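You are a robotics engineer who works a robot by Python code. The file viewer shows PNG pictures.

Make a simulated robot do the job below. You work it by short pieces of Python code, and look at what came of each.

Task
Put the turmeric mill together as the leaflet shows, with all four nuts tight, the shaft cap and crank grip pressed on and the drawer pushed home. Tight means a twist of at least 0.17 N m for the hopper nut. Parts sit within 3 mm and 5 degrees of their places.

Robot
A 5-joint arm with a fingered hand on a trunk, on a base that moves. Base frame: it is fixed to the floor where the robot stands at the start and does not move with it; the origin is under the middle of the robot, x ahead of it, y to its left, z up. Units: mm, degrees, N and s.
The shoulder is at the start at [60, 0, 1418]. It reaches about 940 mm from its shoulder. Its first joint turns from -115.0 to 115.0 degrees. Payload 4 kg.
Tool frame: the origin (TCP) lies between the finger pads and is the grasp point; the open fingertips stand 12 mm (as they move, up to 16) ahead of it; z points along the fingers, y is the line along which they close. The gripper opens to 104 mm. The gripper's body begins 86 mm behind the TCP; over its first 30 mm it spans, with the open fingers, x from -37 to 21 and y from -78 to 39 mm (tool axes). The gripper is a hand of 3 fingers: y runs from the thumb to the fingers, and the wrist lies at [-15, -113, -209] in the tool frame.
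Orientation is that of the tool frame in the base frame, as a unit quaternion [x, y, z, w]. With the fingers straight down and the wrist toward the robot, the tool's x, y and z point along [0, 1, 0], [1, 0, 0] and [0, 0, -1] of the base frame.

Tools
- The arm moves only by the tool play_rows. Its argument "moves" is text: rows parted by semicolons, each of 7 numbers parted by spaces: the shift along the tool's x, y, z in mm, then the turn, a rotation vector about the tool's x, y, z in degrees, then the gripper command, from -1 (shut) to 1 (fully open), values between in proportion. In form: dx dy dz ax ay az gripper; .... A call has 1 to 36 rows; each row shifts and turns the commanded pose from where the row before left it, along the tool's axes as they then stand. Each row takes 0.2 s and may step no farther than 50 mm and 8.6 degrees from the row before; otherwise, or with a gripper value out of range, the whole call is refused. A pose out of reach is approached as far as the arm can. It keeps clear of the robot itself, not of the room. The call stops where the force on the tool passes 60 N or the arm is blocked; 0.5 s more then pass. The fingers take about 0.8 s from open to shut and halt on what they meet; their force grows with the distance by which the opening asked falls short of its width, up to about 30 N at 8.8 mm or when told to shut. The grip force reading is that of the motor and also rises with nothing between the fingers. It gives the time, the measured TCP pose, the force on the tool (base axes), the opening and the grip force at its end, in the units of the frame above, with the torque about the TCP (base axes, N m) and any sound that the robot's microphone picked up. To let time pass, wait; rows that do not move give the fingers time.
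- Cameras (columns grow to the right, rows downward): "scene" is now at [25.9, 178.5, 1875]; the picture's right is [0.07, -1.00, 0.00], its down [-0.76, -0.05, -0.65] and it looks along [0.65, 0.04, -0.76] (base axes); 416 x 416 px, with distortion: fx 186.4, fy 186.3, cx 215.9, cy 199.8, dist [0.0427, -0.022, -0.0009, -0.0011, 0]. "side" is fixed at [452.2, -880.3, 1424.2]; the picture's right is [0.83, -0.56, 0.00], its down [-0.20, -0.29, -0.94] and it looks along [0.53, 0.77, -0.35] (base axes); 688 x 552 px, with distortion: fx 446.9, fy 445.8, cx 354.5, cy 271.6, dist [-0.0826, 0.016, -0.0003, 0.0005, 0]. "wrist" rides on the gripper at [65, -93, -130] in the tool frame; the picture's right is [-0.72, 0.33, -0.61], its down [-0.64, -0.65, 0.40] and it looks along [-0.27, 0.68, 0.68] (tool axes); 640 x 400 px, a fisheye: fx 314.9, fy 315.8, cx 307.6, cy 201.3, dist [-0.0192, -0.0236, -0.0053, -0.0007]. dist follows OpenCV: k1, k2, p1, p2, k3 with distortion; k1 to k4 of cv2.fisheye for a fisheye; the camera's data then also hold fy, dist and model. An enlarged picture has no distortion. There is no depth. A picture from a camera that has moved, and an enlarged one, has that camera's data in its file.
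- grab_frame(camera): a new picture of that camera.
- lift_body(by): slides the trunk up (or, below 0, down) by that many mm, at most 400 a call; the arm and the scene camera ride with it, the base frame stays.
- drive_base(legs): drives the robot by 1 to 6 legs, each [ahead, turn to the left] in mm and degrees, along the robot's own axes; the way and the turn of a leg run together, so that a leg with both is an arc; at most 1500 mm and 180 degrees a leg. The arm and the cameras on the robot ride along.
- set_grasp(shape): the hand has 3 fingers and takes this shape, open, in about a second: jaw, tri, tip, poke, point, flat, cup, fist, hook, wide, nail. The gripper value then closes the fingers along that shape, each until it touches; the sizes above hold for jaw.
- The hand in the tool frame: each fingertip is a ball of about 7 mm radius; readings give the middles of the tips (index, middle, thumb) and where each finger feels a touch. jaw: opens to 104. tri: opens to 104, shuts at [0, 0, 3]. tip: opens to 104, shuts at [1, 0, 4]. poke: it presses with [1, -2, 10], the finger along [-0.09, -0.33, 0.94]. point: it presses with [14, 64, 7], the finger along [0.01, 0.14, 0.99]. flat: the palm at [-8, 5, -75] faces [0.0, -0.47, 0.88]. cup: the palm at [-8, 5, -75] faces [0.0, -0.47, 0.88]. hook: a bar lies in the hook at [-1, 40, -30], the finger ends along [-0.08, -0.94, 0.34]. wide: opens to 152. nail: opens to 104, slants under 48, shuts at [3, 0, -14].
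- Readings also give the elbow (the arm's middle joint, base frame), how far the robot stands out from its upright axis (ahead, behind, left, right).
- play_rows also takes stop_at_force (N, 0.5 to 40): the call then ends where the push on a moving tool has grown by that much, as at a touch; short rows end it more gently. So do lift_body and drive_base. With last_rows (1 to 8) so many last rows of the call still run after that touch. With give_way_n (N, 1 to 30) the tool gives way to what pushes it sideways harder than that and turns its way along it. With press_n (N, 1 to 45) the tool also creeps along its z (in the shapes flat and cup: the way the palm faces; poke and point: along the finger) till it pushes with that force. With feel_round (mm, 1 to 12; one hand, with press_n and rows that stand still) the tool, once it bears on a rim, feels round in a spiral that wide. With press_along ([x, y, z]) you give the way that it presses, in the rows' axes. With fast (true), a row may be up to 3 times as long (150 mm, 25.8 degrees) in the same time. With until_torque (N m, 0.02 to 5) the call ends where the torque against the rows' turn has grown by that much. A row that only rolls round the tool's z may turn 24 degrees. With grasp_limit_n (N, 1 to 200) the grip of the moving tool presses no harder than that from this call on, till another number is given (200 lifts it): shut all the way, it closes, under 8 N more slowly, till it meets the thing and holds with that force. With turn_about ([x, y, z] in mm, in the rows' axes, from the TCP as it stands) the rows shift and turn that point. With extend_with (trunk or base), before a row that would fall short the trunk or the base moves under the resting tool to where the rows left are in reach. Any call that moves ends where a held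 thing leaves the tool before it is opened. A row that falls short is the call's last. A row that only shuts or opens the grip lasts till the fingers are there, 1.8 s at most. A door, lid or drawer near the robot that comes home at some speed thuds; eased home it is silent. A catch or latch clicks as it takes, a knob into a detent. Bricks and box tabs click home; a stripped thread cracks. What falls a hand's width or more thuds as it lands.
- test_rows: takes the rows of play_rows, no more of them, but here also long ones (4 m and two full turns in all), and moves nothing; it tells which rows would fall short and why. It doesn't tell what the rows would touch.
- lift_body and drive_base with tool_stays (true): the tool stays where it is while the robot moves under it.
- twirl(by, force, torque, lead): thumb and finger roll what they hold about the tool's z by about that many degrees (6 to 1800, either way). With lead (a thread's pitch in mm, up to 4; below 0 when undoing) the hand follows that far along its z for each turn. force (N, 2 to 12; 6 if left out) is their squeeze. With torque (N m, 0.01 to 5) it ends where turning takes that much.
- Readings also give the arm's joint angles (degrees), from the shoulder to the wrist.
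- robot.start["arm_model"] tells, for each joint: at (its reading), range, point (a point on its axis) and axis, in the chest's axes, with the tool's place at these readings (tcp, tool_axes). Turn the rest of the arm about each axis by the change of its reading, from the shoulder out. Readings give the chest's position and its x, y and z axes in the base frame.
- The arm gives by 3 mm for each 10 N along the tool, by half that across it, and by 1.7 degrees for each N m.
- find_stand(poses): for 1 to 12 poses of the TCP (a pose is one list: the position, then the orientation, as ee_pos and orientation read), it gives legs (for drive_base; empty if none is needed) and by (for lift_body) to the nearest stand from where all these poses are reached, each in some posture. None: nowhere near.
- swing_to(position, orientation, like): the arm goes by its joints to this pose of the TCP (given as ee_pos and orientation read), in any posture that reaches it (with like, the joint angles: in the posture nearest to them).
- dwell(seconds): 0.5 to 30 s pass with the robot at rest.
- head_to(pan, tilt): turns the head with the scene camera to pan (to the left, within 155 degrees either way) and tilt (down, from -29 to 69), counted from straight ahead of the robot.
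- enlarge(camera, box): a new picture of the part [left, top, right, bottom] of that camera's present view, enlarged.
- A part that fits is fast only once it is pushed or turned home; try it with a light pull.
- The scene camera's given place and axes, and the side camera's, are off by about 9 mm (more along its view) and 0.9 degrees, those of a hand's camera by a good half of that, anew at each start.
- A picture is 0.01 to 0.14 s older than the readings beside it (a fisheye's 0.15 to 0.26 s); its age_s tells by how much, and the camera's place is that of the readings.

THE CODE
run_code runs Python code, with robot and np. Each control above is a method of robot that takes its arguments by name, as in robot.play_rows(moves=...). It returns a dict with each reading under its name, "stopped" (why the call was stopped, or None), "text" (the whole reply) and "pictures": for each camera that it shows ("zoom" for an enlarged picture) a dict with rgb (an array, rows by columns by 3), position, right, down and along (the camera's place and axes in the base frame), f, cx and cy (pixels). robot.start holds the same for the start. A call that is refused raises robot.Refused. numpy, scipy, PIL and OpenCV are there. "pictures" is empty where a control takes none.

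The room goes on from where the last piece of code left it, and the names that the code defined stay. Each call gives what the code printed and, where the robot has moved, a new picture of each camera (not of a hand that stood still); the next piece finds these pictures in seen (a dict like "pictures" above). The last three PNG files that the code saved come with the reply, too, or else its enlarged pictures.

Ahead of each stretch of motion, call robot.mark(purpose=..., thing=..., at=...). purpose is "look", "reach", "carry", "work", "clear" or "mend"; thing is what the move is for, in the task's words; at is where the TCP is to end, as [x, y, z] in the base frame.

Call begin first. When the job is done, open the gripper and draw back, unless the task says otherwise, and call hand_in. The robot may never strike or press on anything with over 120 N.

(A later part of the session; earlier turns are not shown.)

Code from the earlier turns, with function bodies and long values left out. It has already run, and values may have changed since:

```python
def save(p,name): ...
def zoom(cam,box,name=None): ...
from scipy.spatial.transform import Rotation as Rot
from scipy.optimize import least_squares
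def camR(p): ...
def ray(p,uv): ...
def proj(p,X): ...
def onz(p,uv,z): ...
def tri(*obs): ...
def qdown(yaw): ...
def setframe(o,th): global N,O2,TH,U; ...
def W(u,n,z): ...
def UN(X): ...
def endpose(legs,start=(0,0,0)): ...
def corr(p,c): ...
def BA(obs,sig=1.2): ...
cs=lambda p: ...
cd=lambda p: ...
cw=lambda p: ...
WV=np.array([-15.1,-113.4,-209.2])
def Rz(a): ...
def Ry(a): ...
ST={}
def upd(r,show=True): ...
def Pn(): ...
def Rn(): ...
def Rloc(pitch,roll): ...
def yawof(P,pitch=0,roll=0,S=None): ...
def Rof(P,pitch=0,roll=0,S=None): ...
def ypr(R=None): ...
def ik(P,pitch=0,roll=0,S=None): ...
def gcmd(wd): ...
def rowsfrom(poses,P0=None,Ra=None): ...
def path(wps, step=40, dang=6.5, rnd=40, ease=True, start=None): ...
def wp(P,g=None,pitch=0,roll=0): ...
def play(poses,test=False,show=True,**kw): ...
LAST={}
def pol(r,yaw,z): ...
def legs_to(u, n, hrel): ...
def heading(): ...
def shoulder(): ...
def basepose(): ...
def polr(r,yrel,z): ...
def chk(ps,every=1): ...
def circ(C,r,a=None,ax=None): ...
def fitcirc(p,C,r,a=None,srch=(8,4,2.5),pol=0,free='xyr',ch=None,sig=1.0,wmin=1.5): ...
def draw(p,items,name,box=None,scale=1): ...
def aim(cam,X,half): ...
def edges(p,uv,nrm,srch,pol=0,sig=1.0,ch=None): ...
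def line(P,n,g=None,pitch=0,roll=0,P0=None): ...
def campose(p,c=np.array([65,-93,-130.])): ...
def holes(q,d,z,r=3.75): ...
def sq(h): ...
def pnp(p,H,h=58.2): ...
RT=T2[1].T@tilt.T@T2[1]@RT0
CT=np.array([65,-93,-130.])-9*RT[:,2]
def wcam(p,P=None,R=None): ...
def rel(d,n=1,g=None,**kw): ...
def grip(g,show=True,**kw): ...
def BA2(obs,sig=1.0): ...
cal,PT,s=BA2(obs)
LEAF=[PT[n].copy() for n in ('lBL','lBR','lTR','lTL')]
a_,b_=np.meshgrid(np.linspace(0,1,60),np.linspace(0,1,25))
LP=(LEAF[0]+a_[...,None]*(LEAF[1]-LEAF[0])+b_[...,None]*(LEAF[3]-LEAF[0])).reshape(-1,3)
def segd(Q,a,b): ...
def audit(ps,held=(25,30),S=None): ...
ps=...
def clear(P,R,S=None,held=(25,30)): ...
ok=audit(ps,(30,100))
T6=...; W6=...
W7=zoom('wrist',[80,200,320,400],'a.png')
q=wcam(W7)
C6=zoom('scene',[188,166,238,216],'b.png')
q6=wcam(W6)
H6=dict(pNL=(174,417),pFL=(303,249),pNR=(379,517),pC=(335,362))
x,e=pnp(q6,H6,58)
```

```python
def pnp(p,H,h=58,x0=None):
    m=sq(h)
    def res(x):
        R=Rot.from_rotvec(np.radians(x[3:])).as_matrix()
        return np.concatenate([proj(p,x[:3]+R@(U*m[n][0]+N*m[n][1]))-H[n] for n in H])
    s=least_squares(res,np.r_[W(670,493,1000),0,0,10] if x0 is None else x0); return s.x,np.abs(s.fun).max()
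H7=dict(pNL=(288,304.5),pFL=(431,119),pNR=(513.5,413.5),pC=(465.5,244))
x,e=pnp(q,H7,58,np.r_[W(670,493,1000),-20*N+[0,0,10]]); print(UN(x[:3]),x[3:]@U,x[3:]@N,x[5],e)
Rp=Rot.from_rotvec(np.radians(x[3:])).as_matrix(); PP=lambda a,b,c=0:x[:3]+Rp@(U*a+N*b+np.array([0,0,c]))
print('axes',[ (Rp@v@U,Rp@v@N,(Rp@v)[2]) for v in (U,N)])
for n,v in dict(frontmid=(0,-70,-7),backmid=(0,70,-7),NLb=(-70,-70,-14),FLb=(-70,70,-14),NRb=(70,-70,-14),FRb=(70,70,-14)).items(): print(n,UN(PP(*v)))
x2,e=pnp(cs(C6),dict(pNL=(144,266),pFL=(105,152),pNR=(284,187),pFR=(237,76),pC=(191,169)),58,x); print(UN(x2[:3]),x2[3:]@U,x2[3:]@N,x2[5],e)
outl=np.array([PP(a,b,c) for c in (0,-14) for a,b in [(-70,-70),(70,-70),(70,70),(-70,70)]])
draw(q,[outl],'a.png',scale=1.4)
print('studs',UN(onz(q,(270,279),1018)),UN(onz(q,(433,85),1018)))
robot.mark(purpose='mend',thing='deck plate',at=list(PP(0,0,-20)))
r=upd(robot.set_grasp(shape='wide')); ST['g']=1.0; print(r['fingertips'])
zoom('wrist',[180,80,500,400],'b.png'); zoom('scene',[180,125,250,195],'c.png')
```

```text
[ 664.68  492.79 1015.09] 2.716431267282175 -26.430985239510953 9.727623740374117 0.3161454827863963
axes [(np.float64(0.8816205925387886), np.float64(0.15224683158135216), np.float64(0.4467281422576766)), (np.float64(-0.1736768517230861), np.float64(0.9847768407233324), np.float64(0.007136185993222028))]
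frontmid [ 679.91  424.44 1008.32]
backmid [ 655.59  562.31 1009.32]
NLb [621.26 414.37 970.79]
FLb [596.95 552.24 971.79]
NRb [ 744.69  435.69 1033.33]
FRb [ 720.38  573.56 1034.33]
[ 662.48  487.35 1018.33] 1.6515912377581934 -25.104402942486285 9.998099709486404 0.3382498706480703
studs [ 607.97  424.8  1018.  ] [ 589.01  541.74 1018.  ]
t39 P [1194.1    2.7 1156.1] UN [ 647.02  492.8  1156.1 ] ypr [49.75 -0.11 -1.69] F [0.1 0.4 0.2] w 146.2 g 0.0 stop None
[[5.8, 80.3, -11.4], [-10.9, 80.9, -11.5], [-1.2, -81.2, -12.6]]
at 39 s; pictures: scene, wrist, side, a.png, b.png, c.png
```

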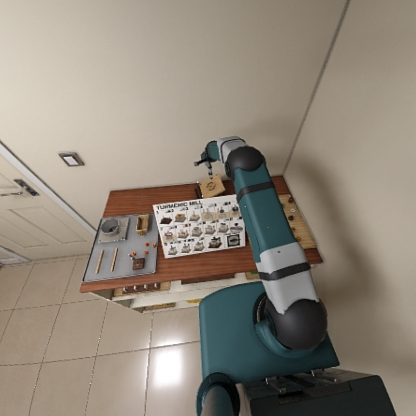

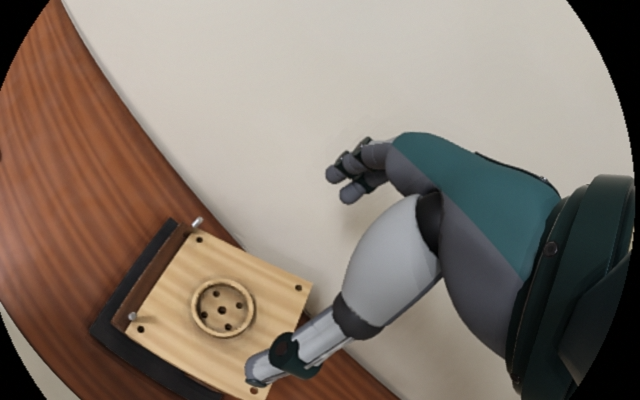

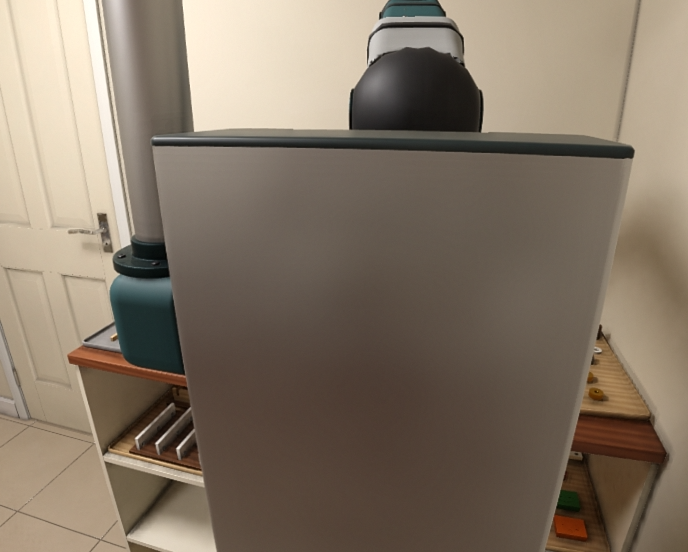

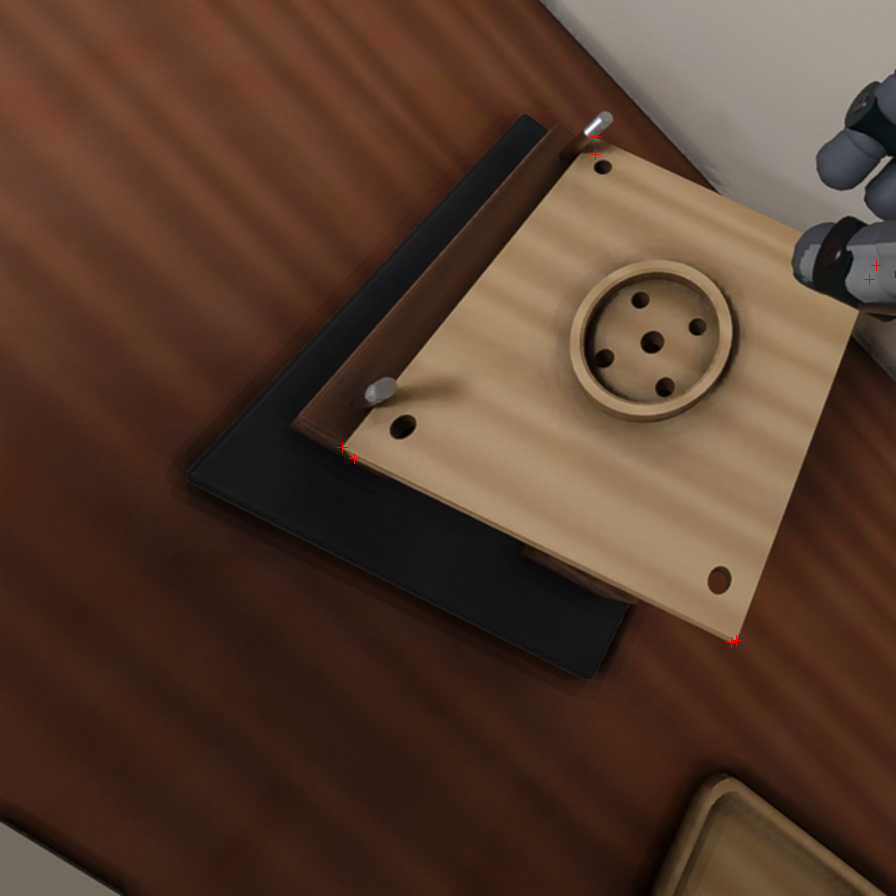

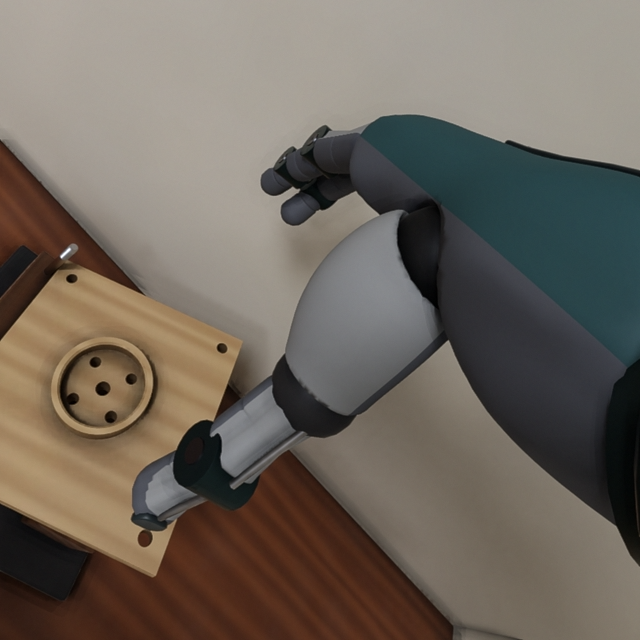

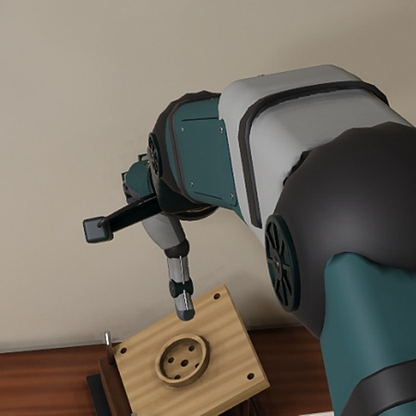

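```python
XP=x.copy()
robot.mark(purpose='mend',thing='deck plate',at=list(W(662,492,1026)))
r=upd(robot.set_grasp(shape='tip')); ST['g']=1.0; print(r['fingertips'])
ps=path([wp(W(662,492.3,1058),g=gcmd(78))],step=30); audit(ps)
r=play(ps); print(r['fingertips'])
W8=zoom('wrist',[110,120,390,400],'a.png'); T8=(Pn(),Rn())
zoom('scene',[185,150,240,205],'b.png')
```

```text
t40 P [1194.1    2.7 1156.1] UN [ 647.02  492.8  1156.1 ] ypr [49.75 -0.11 -1.69] F [-0.4  0.2  0. ] w 96.0 g 0.0 stop None
[[0.1, 59.4, 1.0], [-9.3, -2.0, -42.8], [0.4, -61.6, 1.0]]
rows 5 leaflet gap 86 fore at [ 662.   492.3 1058. ] D 632..643 wall 41
t42 P [1202.9   -9.2 1056.7] UN [ 661.77  491.62 1056.7 ] ypr [48.7  -0.29  0.22] F [0.3 0.3 0.6] w 80.3 g 0.0 stop None
[[0.1, 44.2, 5.1], [-9.0, -3.9, -46.9], [1.8, -44.5, 3.1]]
at 42 s; pictures: scene, wrist, side, a.png, b.png
```

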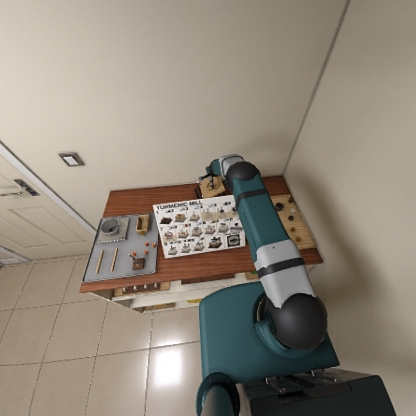

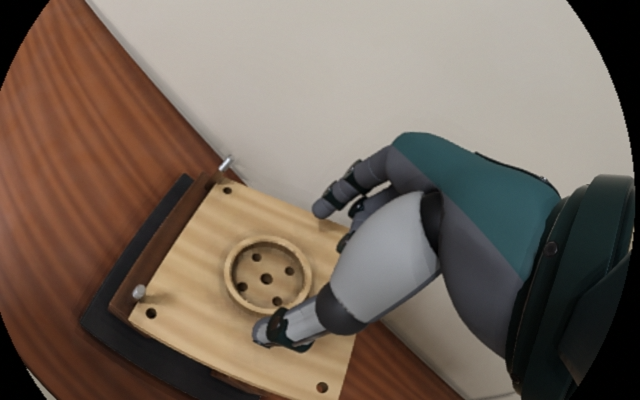

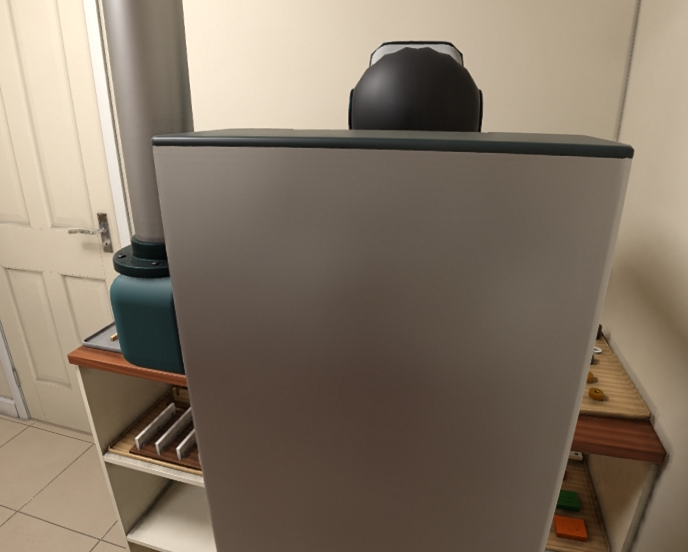

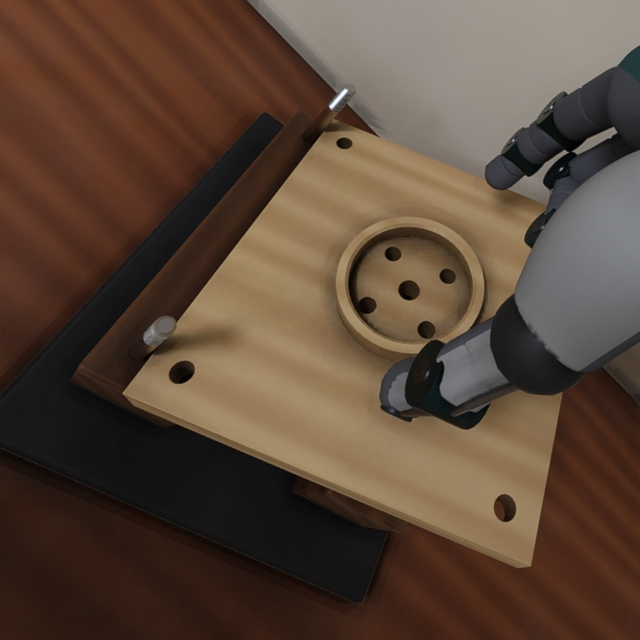

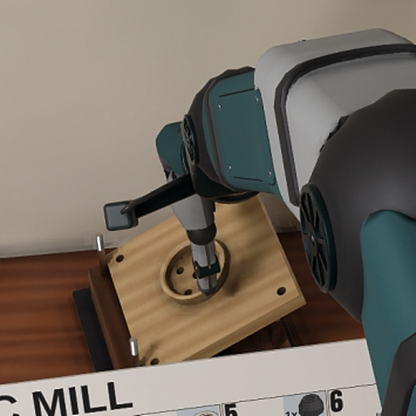

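```python
def holes3(q,x,names,h=58):
    R=Rot.from_rotvec(np.radians(x[3:])).as_matrix(); m=sq(h); out={}
    for n in names:
        C=x[:3]+R@(U*m[n][0]+N*m[n][1]); r=3.75 if n!='pC' else 4.35; a=np.arange(0,360,8.); off=np.zeros(2)
        uv0=proj(q,circ(C,r,a,(R@U,R@N))); c=proj(q,C); nr=uv0-c; nr/=np.linalg.norm(nr,axis=1)[:,None]
        for s in (6,3,2):
            E,w=edges(q,uv0+off,nr,s,1); ok=w>1.5
            off=least_squares(lambda v:(((uv0+v[:2]+nr*v[2]-E)*nr).sum(1))[ok],np.r_[off,0],loss='cauchy',f_scale=.7).x[:2]
        out[n]=c+off
    return out
q=wcam(W8)
x,e=pnp(q,dict(pNL=(181,372),pFL=(344,143),pNR=(505,508),pC=(409,290)),58,XP)
x,e=pnp(q,holes3(q,x,['pNL','pFL','pNR','pC']),58,x); print(UN(x[:3]),x[3:]@U,x[3:]@N,x[5],e)
Rp=Rot.from_rotvec(np.radians(x[3:])).as_matrix(); ball=x[:3]+8*Rp[:,2]; print('ball',UN(ball),Rn().T@(ball-Pn()))
print('studs',UN(onz(q,(164,326),1019)),UN(onz(q,(348,90),1019)))
print(tri((q,(164,326)),(wcam(W7,*T6),(274,276))),tri((q,(348,90)),(wcam(W7,*T6),(433,84))))
tgt=ball-Rn()@np.array([.7,0,4.]); print(UN(tgt))
play(path([wp(tgt+[0,0,8])],step=20))
r=play(line(Pn()+[0,0,-14],7),stop_at_force=2.0); print(r['fingertips'],r.get('touch'))
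W9=zoom('wrist',[110,120,390,400],'a.png'); T9=(Pn(),Rn())
```

```text
[ 664.31  492.25 1013.94] 2.2094371901135914 -25.712172258679473 9.709408983790599 0.034434308811455594
ball [ 660.88  491.66 1021.15] [ 0.8   0.34 35.55]
studs [ 607.97  425.91 1019.  ] [ 587.93  539.29 1019.  ]
(array([1118.65,  -11.42, 1016.27]), [0.2, 0.2]) (array([1194.48,   81.52, 1012.99]), [0.6, 0.6])
[ 661.58  491.77 1025.15]
t43 P [1203.    -9.7 1035. ] UN [ 662.22  491.37 1035.  ] ypr [48.38  0.26 -0.04] F [-0.6  0.6 -0.6] w 76.7 g 0.1 stop None
t45 P [1203.1   -8.9 1026.2] UN [ 661.68  491.97 1026.2 ] ypr [48.89  0.43  0.27] F [0.9 1.  0.8] w 76.6 g 0.1 stop stopped in row 6: the force on the tool changed by as much as was asked; the commanded pose now lies on the row's line, as far along as the tool got
[[-0.2, 46.0, 4.8], [-9.0, -3.9, -46.9], [1.1, -46.3, 2.3]] [[-4.8, 49.5, 10.2], None, None]
at 45 s; pictures: scene, wrist, side, a.png
```

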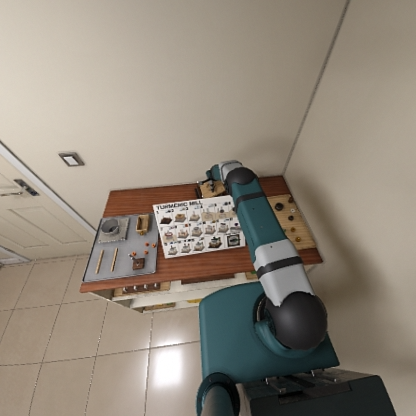

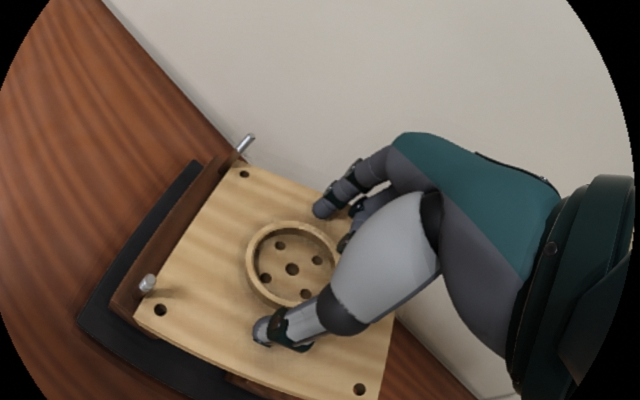

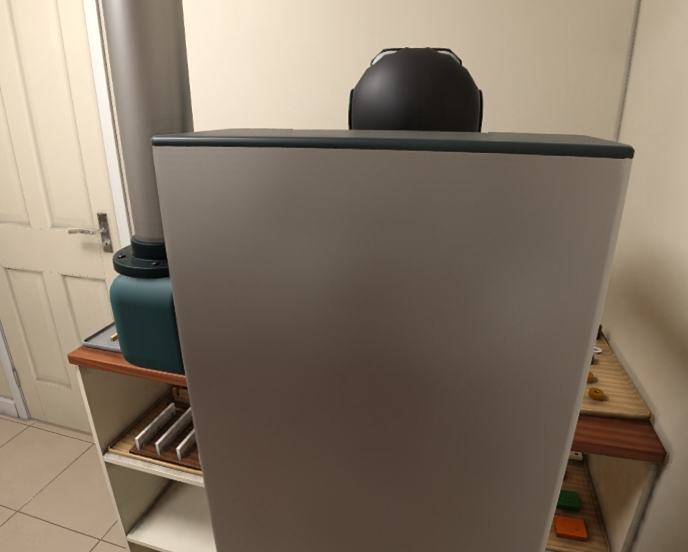

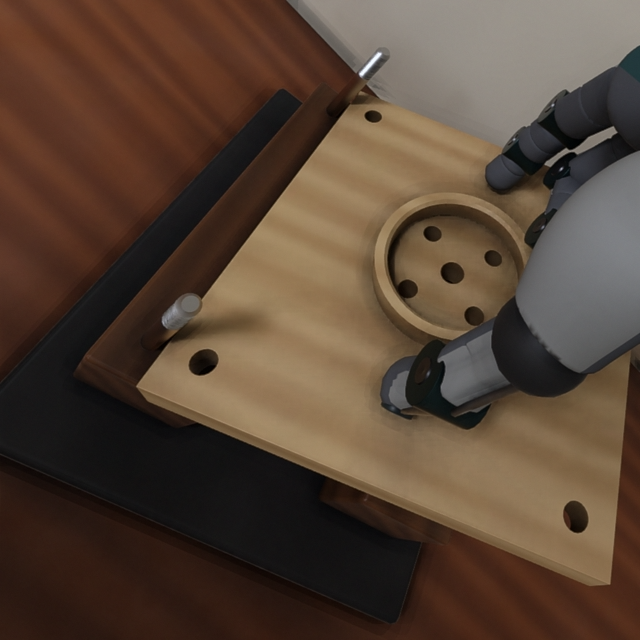

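```python
Zs1=zoom('wrist',[118,258,178,318],'a.png'); Zs2=zoom('wrist',[212,118,272,178],'b.png')
q=wcam(W9); x,e=pnp(q,dict(pNL=(203,363),pFL=(373,116),pNR=(576,517),pC=(452,273)),58,x)
x,e=pnp(q,holes3(q,x,['pNL','pFL','pNR','pC']),58,x); print(UN(x[:3]),x[3:]@U,x[3:]@N,x[5],e); X9=x
```

```text
[ 664.59  492.   1013.97] 2.188217626840269 -25.52123433219649 9.752766195697337 0.01774861986200449
at 45 s; pictures: a.png, b.png
```

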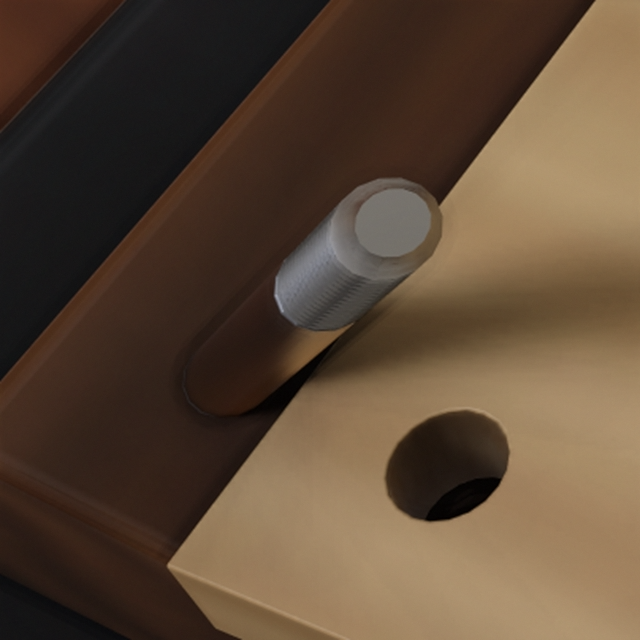

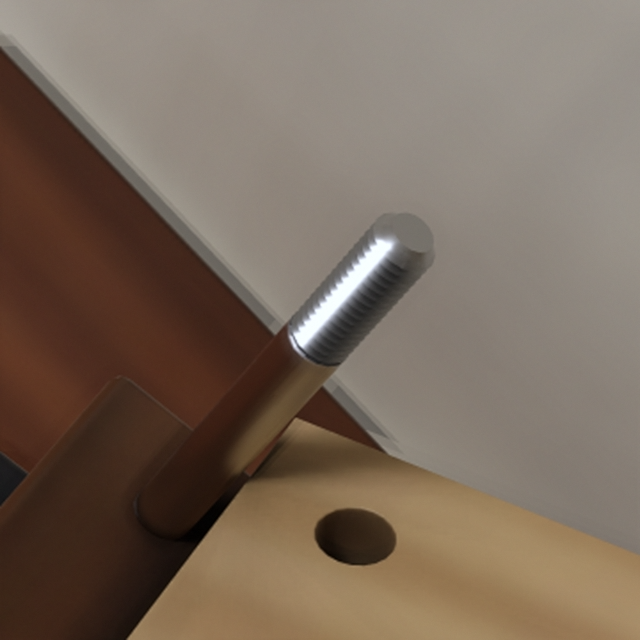

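```python
from scipy.optimize import brentq
qa,qb=wcam(Zs1),wcam(Zs2)
zs=brentq(lambda z:np.linalg.norm(onz(qa,(393,222),z)-onz(qb,(412,233),z))-116,990,1040)
sFL,sBL=onz(qa,(393,222),zs),onz(qb,(412,233),zs); d=UN(sBL)-UN(sFL); MY=np.degrees(np.arctan2(-d[0],d[1]))
MX=U*np.cos(np.radians(MY))+N*np.sin(np.radians(MY)); MYv=np.cross([0,0,1],MX)
MC=(sFL+sBL)/2+58*MX; print(zs,UN(sFL),UN(sBL),MY,UN(MC))
# foot of the stud on the block
for z in (968,970,972): print(z,UN(onz(qa,(228,375),z)),UN(onz(qb,(168,510),z)))
Rp=Rot.from_rotvec(np.radians(X9[3:])).as_matrix(); ball=X9[:3]+7.5*Rp[:,2]; print('ball in tool',Rn().T@(ball-Pn()))
r=upd(robot.play_rows(moves='0 0 0 0 0 0 %.3f; 0 0 0 0 0 0 %.3f'%(gcmd(66),gcmd(66)),press_n=2.5)); print(r['fingertips'],r.get('touch'))
r=upd(robot.play_rows(moves='0 0 0 0 0 0 -1',press_n=2.5,grasp_limit_n=22)); ST['g']=-1; print(r['fingertips'],r.get('touch'))
W10=zoom('wrist',[110,120,390,400],'a.png'); T10=(Pn(),Rn())
q=wcam(W10); x,e=pnp(q,holes3(q,X9,['pNL','pFL','pNR','pC']),58,X9); print(UN(x[:3]),x[3:]@U,x[3:]@N,x[5],e,'tool',Rn().T@(x[:3]-Pn()))
```

```text
1020.9321401621179 [ 608.46  425.65 1020.93] [ 588.48  539.92 1020.93] 9.919397593892835 [ 655.6   492.77 1020.93]
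968 [608.37 426.16 968.  ] [588.28 543.21 968.  ]
970 [608.37 425.72 970.  ] [588.48 541.56 970.  ]
972 [608.37 425.29 972.  ] [588.69 539.91 972.  ]
ball in tool [ 0.33 -0.52  5.46]
t46 P [1201.8   -7.2 1028.2] UN [ 659.54  492.11 1028.2 ] ypr [48.75  0.26 -0.04] F [-1.6  0.1  3. ] w 69.0 g 0.1 stop None
[[0.2, 39.8, 4.0], [-9.0, -3.9, -46.9], [-0.1, -41.3, 3.6]] [[-4.3, 43.0, 10.5], None, None]
t47 P [1202.1   -7.1 1028.1] UN [ 659.67  492.4  1028.1 ] ypr [49.03  0.18  0.31] F [0.3 1.2 2.3] w 58.4 g 0.0 stop None
[[-0.5, 33.9, 4.0], [-9.0, -3.9, -46.9], [0.8, -38.4, 3.6]] [[-4.4, 36.0, 10.4], None, None]
[ 663.03  492.71 1015.23] 2.2996214753815223 -25.436213520315082 9.839598896237932 0.010517619874917727 tool [-3.42 -0.18 12.86]
at 47 s; pictures: scene, wrist, side, a.png
```

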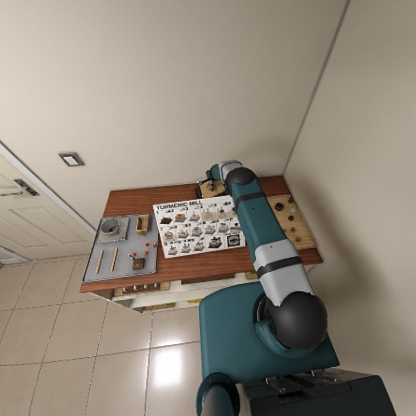

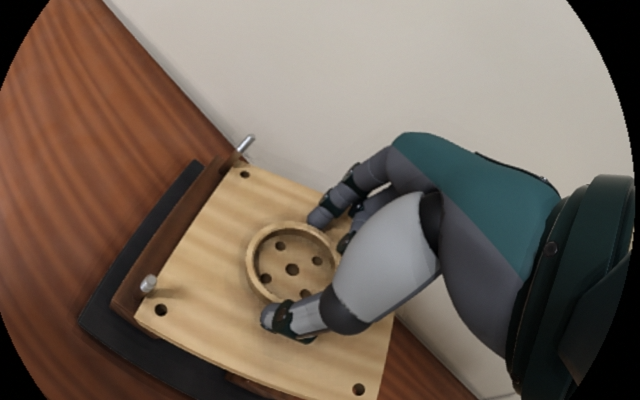

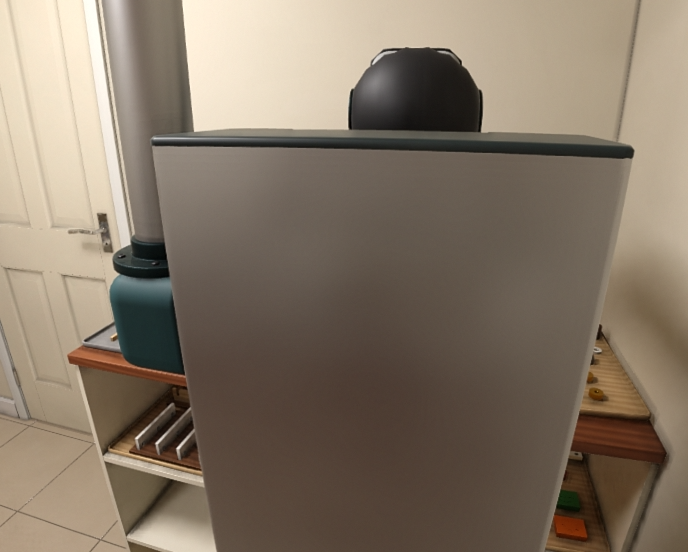

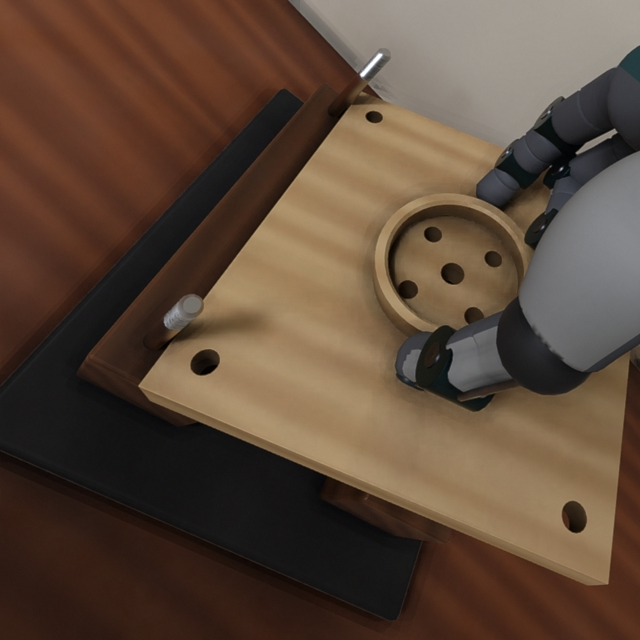

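```python
r=upd(robot.play_rows(moves='; '.join(['0 0 0 0 0 0 -1']*5),press_n=2.5,grasp_limit_n=22)); print(r['fingertips'],r.get('touch'))
W10=zoom('wrist',[110,120,390,400],'a.png'); T10=(Pn(),Rn())
q=wcam(W10); x,e=pnp(q,holes3(q,X9,['pNL','pFL','pNR']),58,X9); print(UN(x[:3]),x[3:]@U,x[3:]@N,x[5],e,'tool',Rn().T@(x[:3]-Pn()))
```

```text
t48 P [1203.5   -8.5 1028.7] UN [ 661.64  492.53 1028.7 ] ypr [48.44  0.15 -0.11] F [0.  0.7 3.3] w 48.0 g 22.0 stop None
[[0.7, 29.9, 3.7], [-9.4, -2.7, -55.6], [0.3, -34.9, 2.8]] [[1.1, 26.9, 5.3], None, [0.9, -30.1, 4.0]]
[ 664.06  492.34 1015.47] 2.2553400895713813 -25.66433397744306 9.667594165661551 2.8990143619012088e-12 tool [-2.36 -0.54 13.23]
at 48 s; pictures: scene, wrist, side, a.png
```

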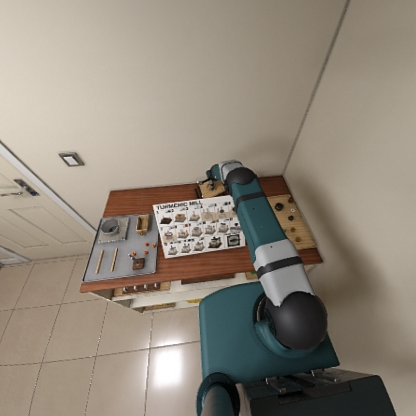

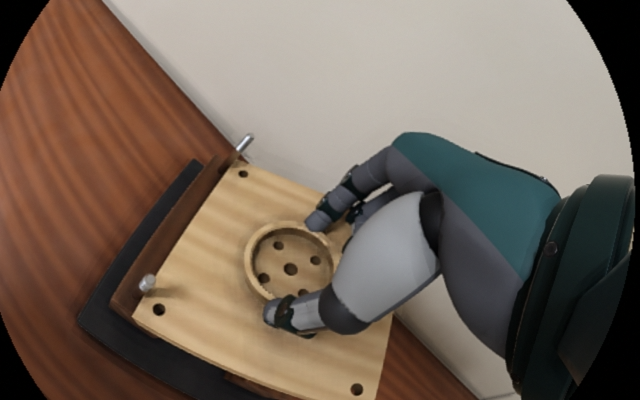

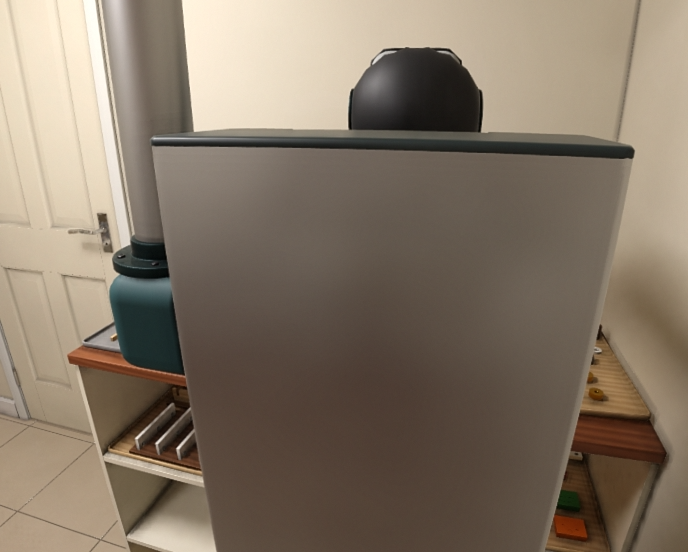

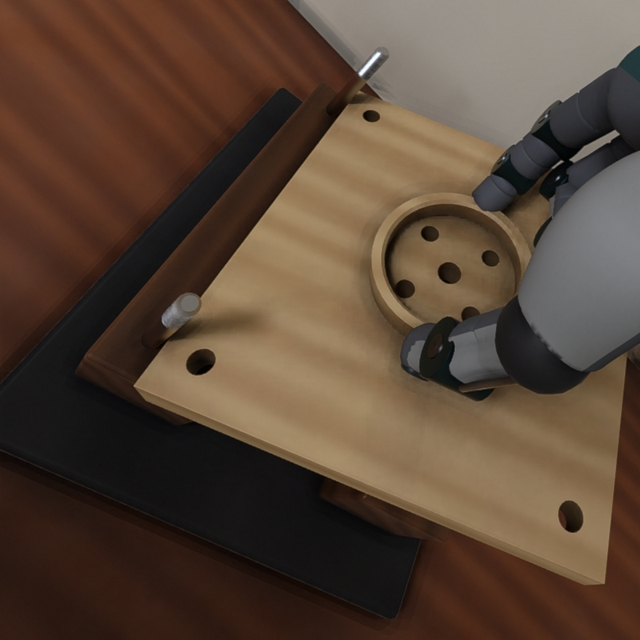

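```python
X10=x.copy()
r=upd(robot.play_rows(moves='-0.5 0 -5 0 0 0 -1; -0.5 0 -13 0 0 0 -1; 0 0 -16 0 0 0 -1; 0 0 -14 0 0 0 -1; 0 0 -7 0 0 0 -1')); print(r['fingertips'],r.get('touch'))
W11=zoom('wrist',[110,120,390,400],'a.png'); T11=(Pn(),Rn())
```

```text
t49 P [1204.6   -8.6 1048.4] UN [ 662.44  493.3  1048.4 ] ypr [48.61 -0.14  0.11] F [-0.4  0.7  0.3] w 9.3 g 0.0 stop stopped in row 4: the held thing left the tool; the commanded pose is now the measured one
[[1.4, 13.0, 3.8], [-9.3, -3.4, -47.7], [-0.2, -15.3, 3.3]] None
at 50 s; pictures: scene, wrist, side, a.png
```

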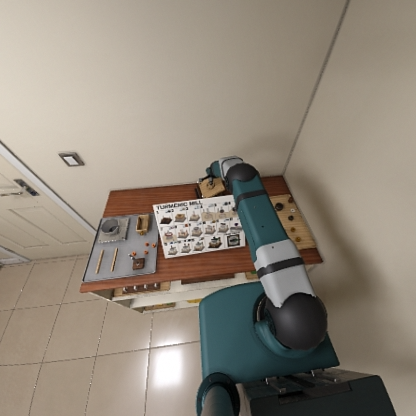

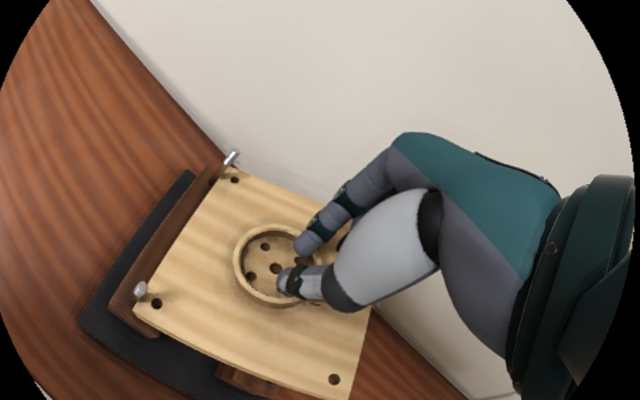

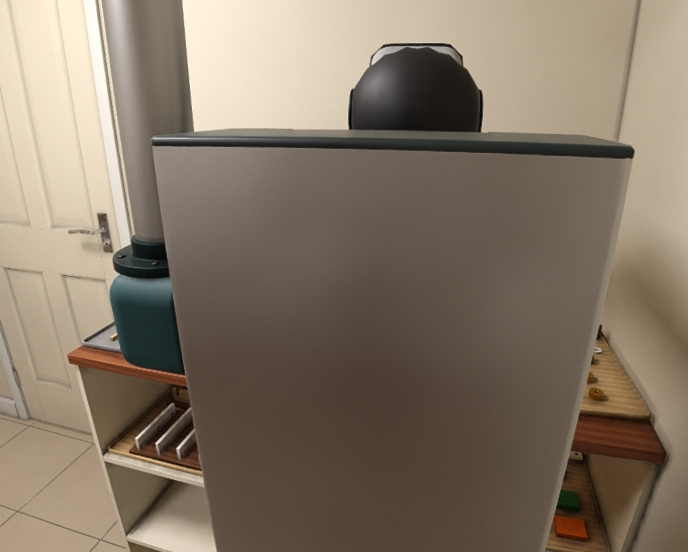

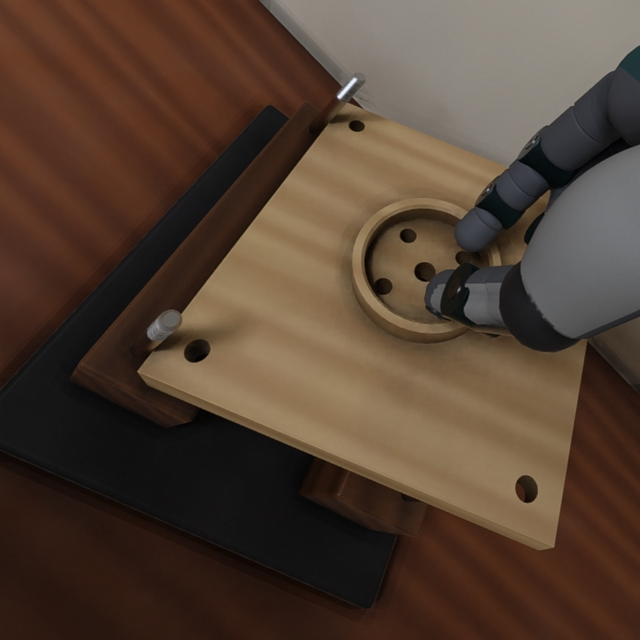

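```python
print(LAST['r']['text'][-200:] if 0 else r['text'][-250:])
q=wcam(W11); x,e=pnp(q,dict(pNL=(197,351),pFL=(357,126),pNR=(526,489),pC=(425,271)),58,X9)
x,e=pnp(q,holes3(q,x,['pNL','pFL','pNR']),58,x); print(UN(x[:3]),x[3:]@U,x[3:]@N,x[5],e); X11=x
def MM(X): 
    X=np.array(X,float)-MC*[1,1,0]; return np.stack([X@MX,X@MYv,X[...,2]],-1)
def Mw(a,b,z): return MC*[1,1,0]+a*MX+b*MYv+np.array([0,0,z])
Rp=Rot.from_rotvec(np.radians(x[3:])).as_matrix(); PP=lambda a,b,c=0:x[:3]+Rp@(U*a+N*b+np.array([0,0,c]))
for n,v in dict(C=(0,0,0),NLt=(-70,-70,0),FLt=(-70,70,0),NLb=(-70,-70,-14),FLb=(-70,70,-14),NRb=(70,-70,-14),FRb=(70,70,-14),hNR=(58,-58,-14),hFR=(58,58,-14)).items(): print(n,MM(PP(*v)))
print(MM(onz(q,(171,319),1021)),MM(onz(q,(360,78),1021)))
zoom('scene',[188,162,238,212],'b.png')
```

```text
chest position: [683.3, -612.1, 1418.7]
chest axes: [[0.7485, 0.6631, -0.0005], [-0.6631, 0.7485, -0.0002], [0.0002, 0.0005, 1.0]]
head pan, tilt: [-7.9, 52.0]
stopped in row 4: the held thing left the tool; the commanded pose is now the measured one
[ 663.21  499.32 1015.1 ] 2.11233493296428 -25.426594953566582 9.70262348968534 4.2246028897352517e-10
C [   8.62    5.14 1015.1 ]
NLt [-54.65 -64.82 985.08]
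FLt [-54.48  75.18 984.89]
NLb [-48.63 -64.85 972.44]
FLb [-48.45  75.15 972.25]
NRb [  77.75  -64.92 1032.68]
FRb [  77.93   75.08 1032.48]
hNR [  66.93  -52.92 1027.5 ]
hFR [  67.08   63.08 1027.34]
[ -57.56  -56.16 1021.  ] [ -57.23   59.6  1021.  ]
at 50 s; pictures: b.png
```

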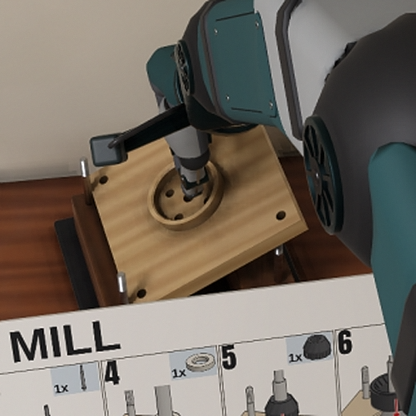

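```python
ball=x[:3]+6.5*Rp[:,2]; tgt=ball-Rn()@np.array([.5,-1.0,4.]); print(UN(tgt))
robot.mark(purpose='mend',thing='deck plate',at=list(tgt))
g=gcmd(72)
P0=Pn(); ps=line(P0+(tgt-P0)*[1,1,0],3,g,pitch=.8)+line(tgt+[0,0,4],3,g,pitch=.8,P0=P0+(tgt-P0)*[1,1,0])
play(ps)
def rows(n,g,**kw):
    r=upd(robot.play_rows(moves='; '.join(['0 0 0 0 0 0 %.3f'%g]*n),**kw)); ST['g']=g; LAST['r']=r; print('tips',r['fingertips'],'touch',r.get('touch')); return r
rows(5,g,press_n=6)
rows(8,gcmd(57),press_n=9)
W12=zoom('wrist',[110,120,390,400],'a.png'); T12=(Pn(),Rn())
def depth(Wk,x0,names=('pNL','pFL','pNR')):
    q=wcam(Wk); x,e=pnp(q,holes3(q,x0,list(names)),58,x0); x,e=pnp(q,holes3(q,x,list(names)),58,x)
    Rp=Rot.from_rotvec(np.radians(x[3:])).as_matrix(); ft=Pn()+np.array(ST['fingertips'])@Rn().T
    print('plate',MM(x[:3]),'rot',x[3:]@U,x[3:]@N,x[5],'in tool',Rn().T@(x[:3]-Pn())); print('tips in plate',(ft-x[:3])@Rp@np.stack([U,N,[0,0,1]],1)); return x
X12=depth(W12,X11)
```

```text
[ 660.83  499.92 1024.96]
t51 P [1206.3   -3.3 1029.2] UN [ 659.56  498.06 1029.2 ] ypr [48.57  0.77 -0.13] F [ 0.  -0.5  0.2] w 71.8 g 0.0 stop None
t53 P [1206.5   -3.5 1026.9] UN [ 659.84  498.08 1026.9 ] ypr [48.62  0.87 -0.06] F [-1.9  0.3  5.9] w 68.0 g 0.1 stop None
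tips [[0.3, 43.2, 4.2], [-8.9, -2.5, -47.4], [0.4, -45.3, 1.9]] touch [[-4.9, 45.2, 10.4], None, [-5.3, -48.2, 9.6]]
t55 P [1205.3   -2.7 1026.8] UN [ 658.45  497.7  1026.8 ] ypr [48.62  0.87 -0.06] F [-3.   0.1  8.3] w 54.4 g 0.6 stop None
tips [[-0.1, 34.3, 4.4], [-8.9, -2.3, -50.1], [-0.2, -36.4, 3.1]] touch [[-3.2, 33.6, 9.7], None, [-2.1, -34.7, 8.3]]
plate [   6.87    4.63 1014.37] rot 2.2002637812814982 -25.576742872237926 9.656126657193226 in tool [-3.2   0.21 12.44]
tips in plate [[  2.08  34.06   8.49]
 [ 32.02  -3.67  53.95]
 [ -0.18 -36.61   9.83]]
at 55 s; pictures: scene, wrist, side, a.png
```

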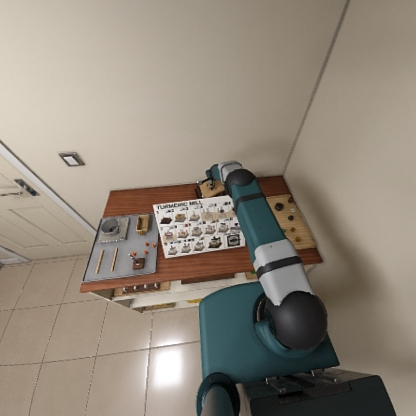

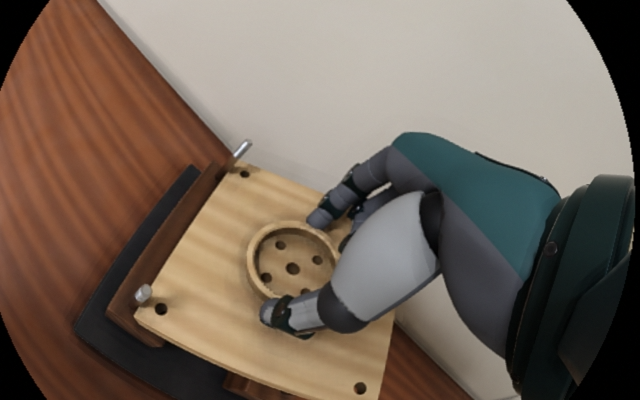

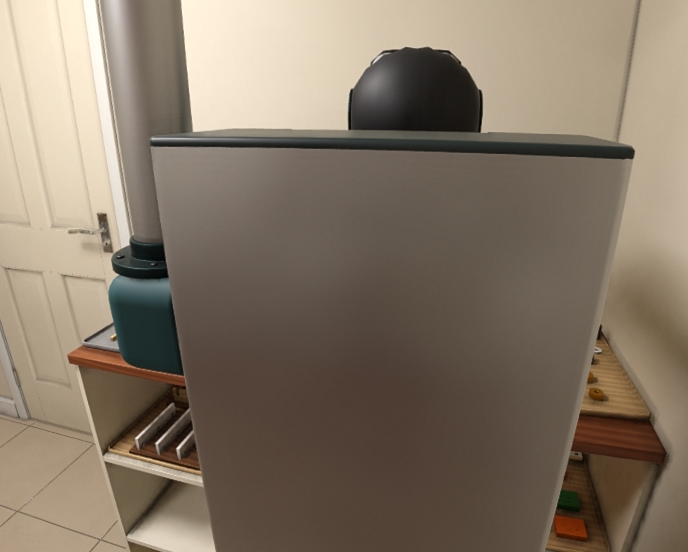

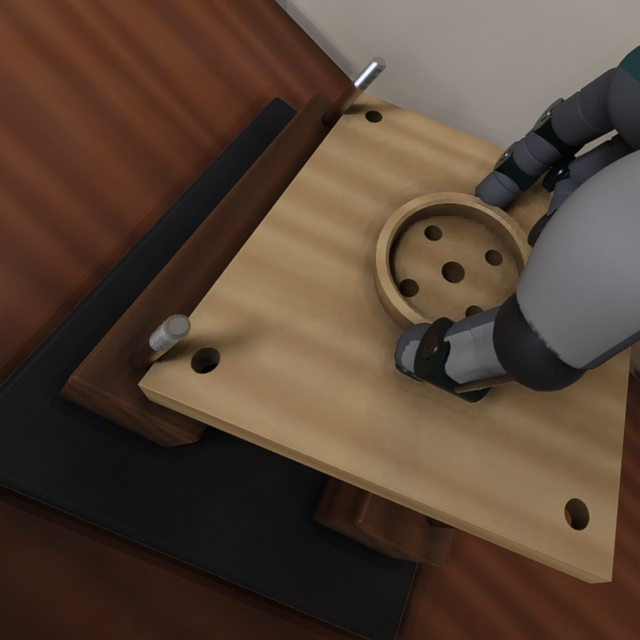

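```python
ptool=dict(seen['wrist']); ptool['position']=CT; ptool['right'],ptool['down'],ptool['along']=RT.T
def onx(uv,x0):
    d=ray(ptool,uv); return CT+d*(x0-CT[0])/d[0]
print('jaw104 thumb',[onx(uv,10) for uv in [(322,300),(277,328)]],onx((260,352),0))
print('wide thumb',[onx(uv,10) for uv in [(343,308),(281,348)]],onx((260,370),0))
print('proj tips wide',proj(ptool,np.array([[5.8,80.3,-11.4],[-10.9,80.9,-11.5],[-1.2,-81.2,-12.6]])))
print('proj tips now',proj(ptool,np.array(ST['fingertips'])))
Za=zoom('wrist',[250,280,330,360],'a.png'); Zb=zoom('wrist',[290,170,370,250],'b.png')
ft=Pn()+np.array(ST['fingertips'])@Rn().T
Rp=Rot.from_rotvec(np.radians(X12[3:])).as_matrix()
for Z,n,f in ((Za,'a.png',ft[2]),(Zb,'b.png',ft[0])):
    q=wcam(Z); draw(q,[circ(X12[:3]+10*Rp[:,2],29.2,np.arange(0,360,1),(Rp@U,Rp@N)),circ(X12[:3],29.2,np.arange(0,360,1),(Rp@U,Rp@N)),circ(f,7,ax=(q['right'],q['down'])),f],n)
```

```text
jaw104 thumb [array([ 10.  , -44.27, -49.11]), array([ 10.  , -53.45, -24.76])] [  0.   -59.02   0.84]
wide thumb [array([ 10.  , -50.54, -62.59]), array([ 10.  , -63.63, -34.35])] [  0.   -69.08  -6.78]
proj tips wide [[342.34 163.65]
 [358.23 178.48]
 [258.54 394.74]]
proj tips now [[314.87 221.71]
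 [377.3  244.94]
 [274.84 315.04]]
at 55 s; pictures: a.png, b.png
```

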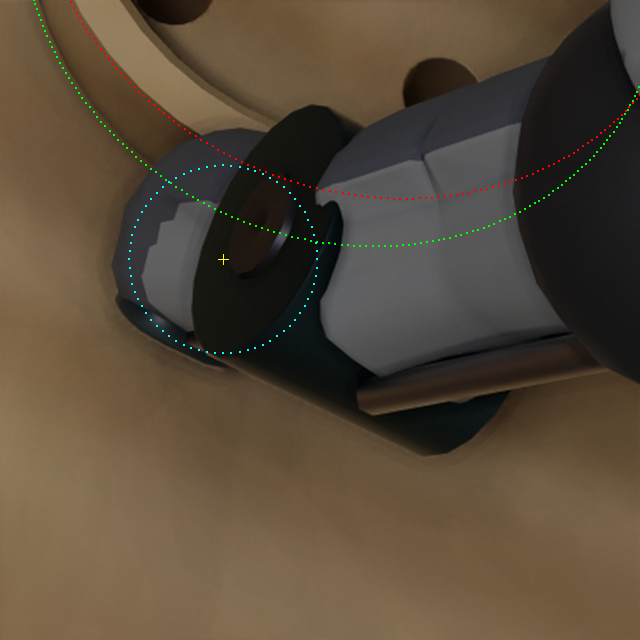

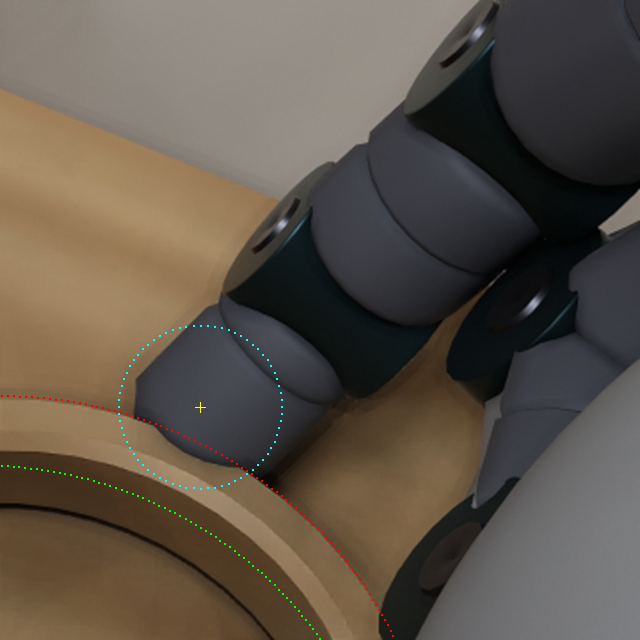

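```python
Rp=Rot.from_rotvec(np.radians(X12[3:])).as_matrix(); mid=X12[:3]-7*Rp[:,2]; print(MM(mid))
robot.mark(purpose='mend',thing='deck plate',at=list(mid+[0,0,-7]))
tg=mid+1.5*(-MX)
play(line(Pn()+[0,0,6],2,gcmd(75))+line(np.r_[tg[:2],1056],3,gcmd(90),roll=-1.5,P0=Pn()+[0,0,6]))
r=upd(robot.set_grasp(shape='wide')); ST['g']=1.0; print(r['fingertips'])
r=play(line(np.r_[tg[:2],1022],4,1.0,roll=-1.5)); print(r['fingertips'])
W13=zoom('wrist',[110,120,390,400],'a.png'); X13=depth(W13,X12)
zoom('wrist',[215,320,295,400],'b.png'); zoom('wrist',[300,120,400,220],'c.png')
```

```text
[   9.9     4.63 1008.06]
t57 P [1211.3   -5.4 1052. ] UN [ 664.43  500.45 1052.  ] ypr [48.35  0.01 -1.63] F [0.1 0.8 0.2] w 91.0 g 0.1 stop None
t58 P [1211.2   -5.1 1051.6] UN [ 664.13  500.57 1051.6 ] ypr [48.4 -0.1 -1.7] F [ 0.2 -0.1 -0.1] w 150.7 g 0.1 stop None
[[6.4, 81.9, -14.0], [-11.2, 77.1, -10.4], [-1.5, -83.3, -14.2]]
t59 P [1208.4   -5.9 1022.3] UN [ 662.9   497.94 1022.3 ] ypr [48.55 -0.14 -1.52] F [-0.8 -0.2 -0.2] w 152.0 g 0.0 stop None
[[6.4, 81.9, -14.0], [-11.3, 83.4, -13.0], [-0.1, -83.6, -14.6]]
plate [   6.71    5.27 1013.37] rot 2.1873561978591747 -25.49410299122038 9.683860572755918 in tool [1.53 1.43 8.9 ]
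tips in plate [[  6.49  80.61  21.96]
 [ 22.18  81.76  13.66]
 [  9.85 -84.98  21.6 ]]
at 59 s; pictures: scene, wrist, side, a.png, b.png, c.png
```

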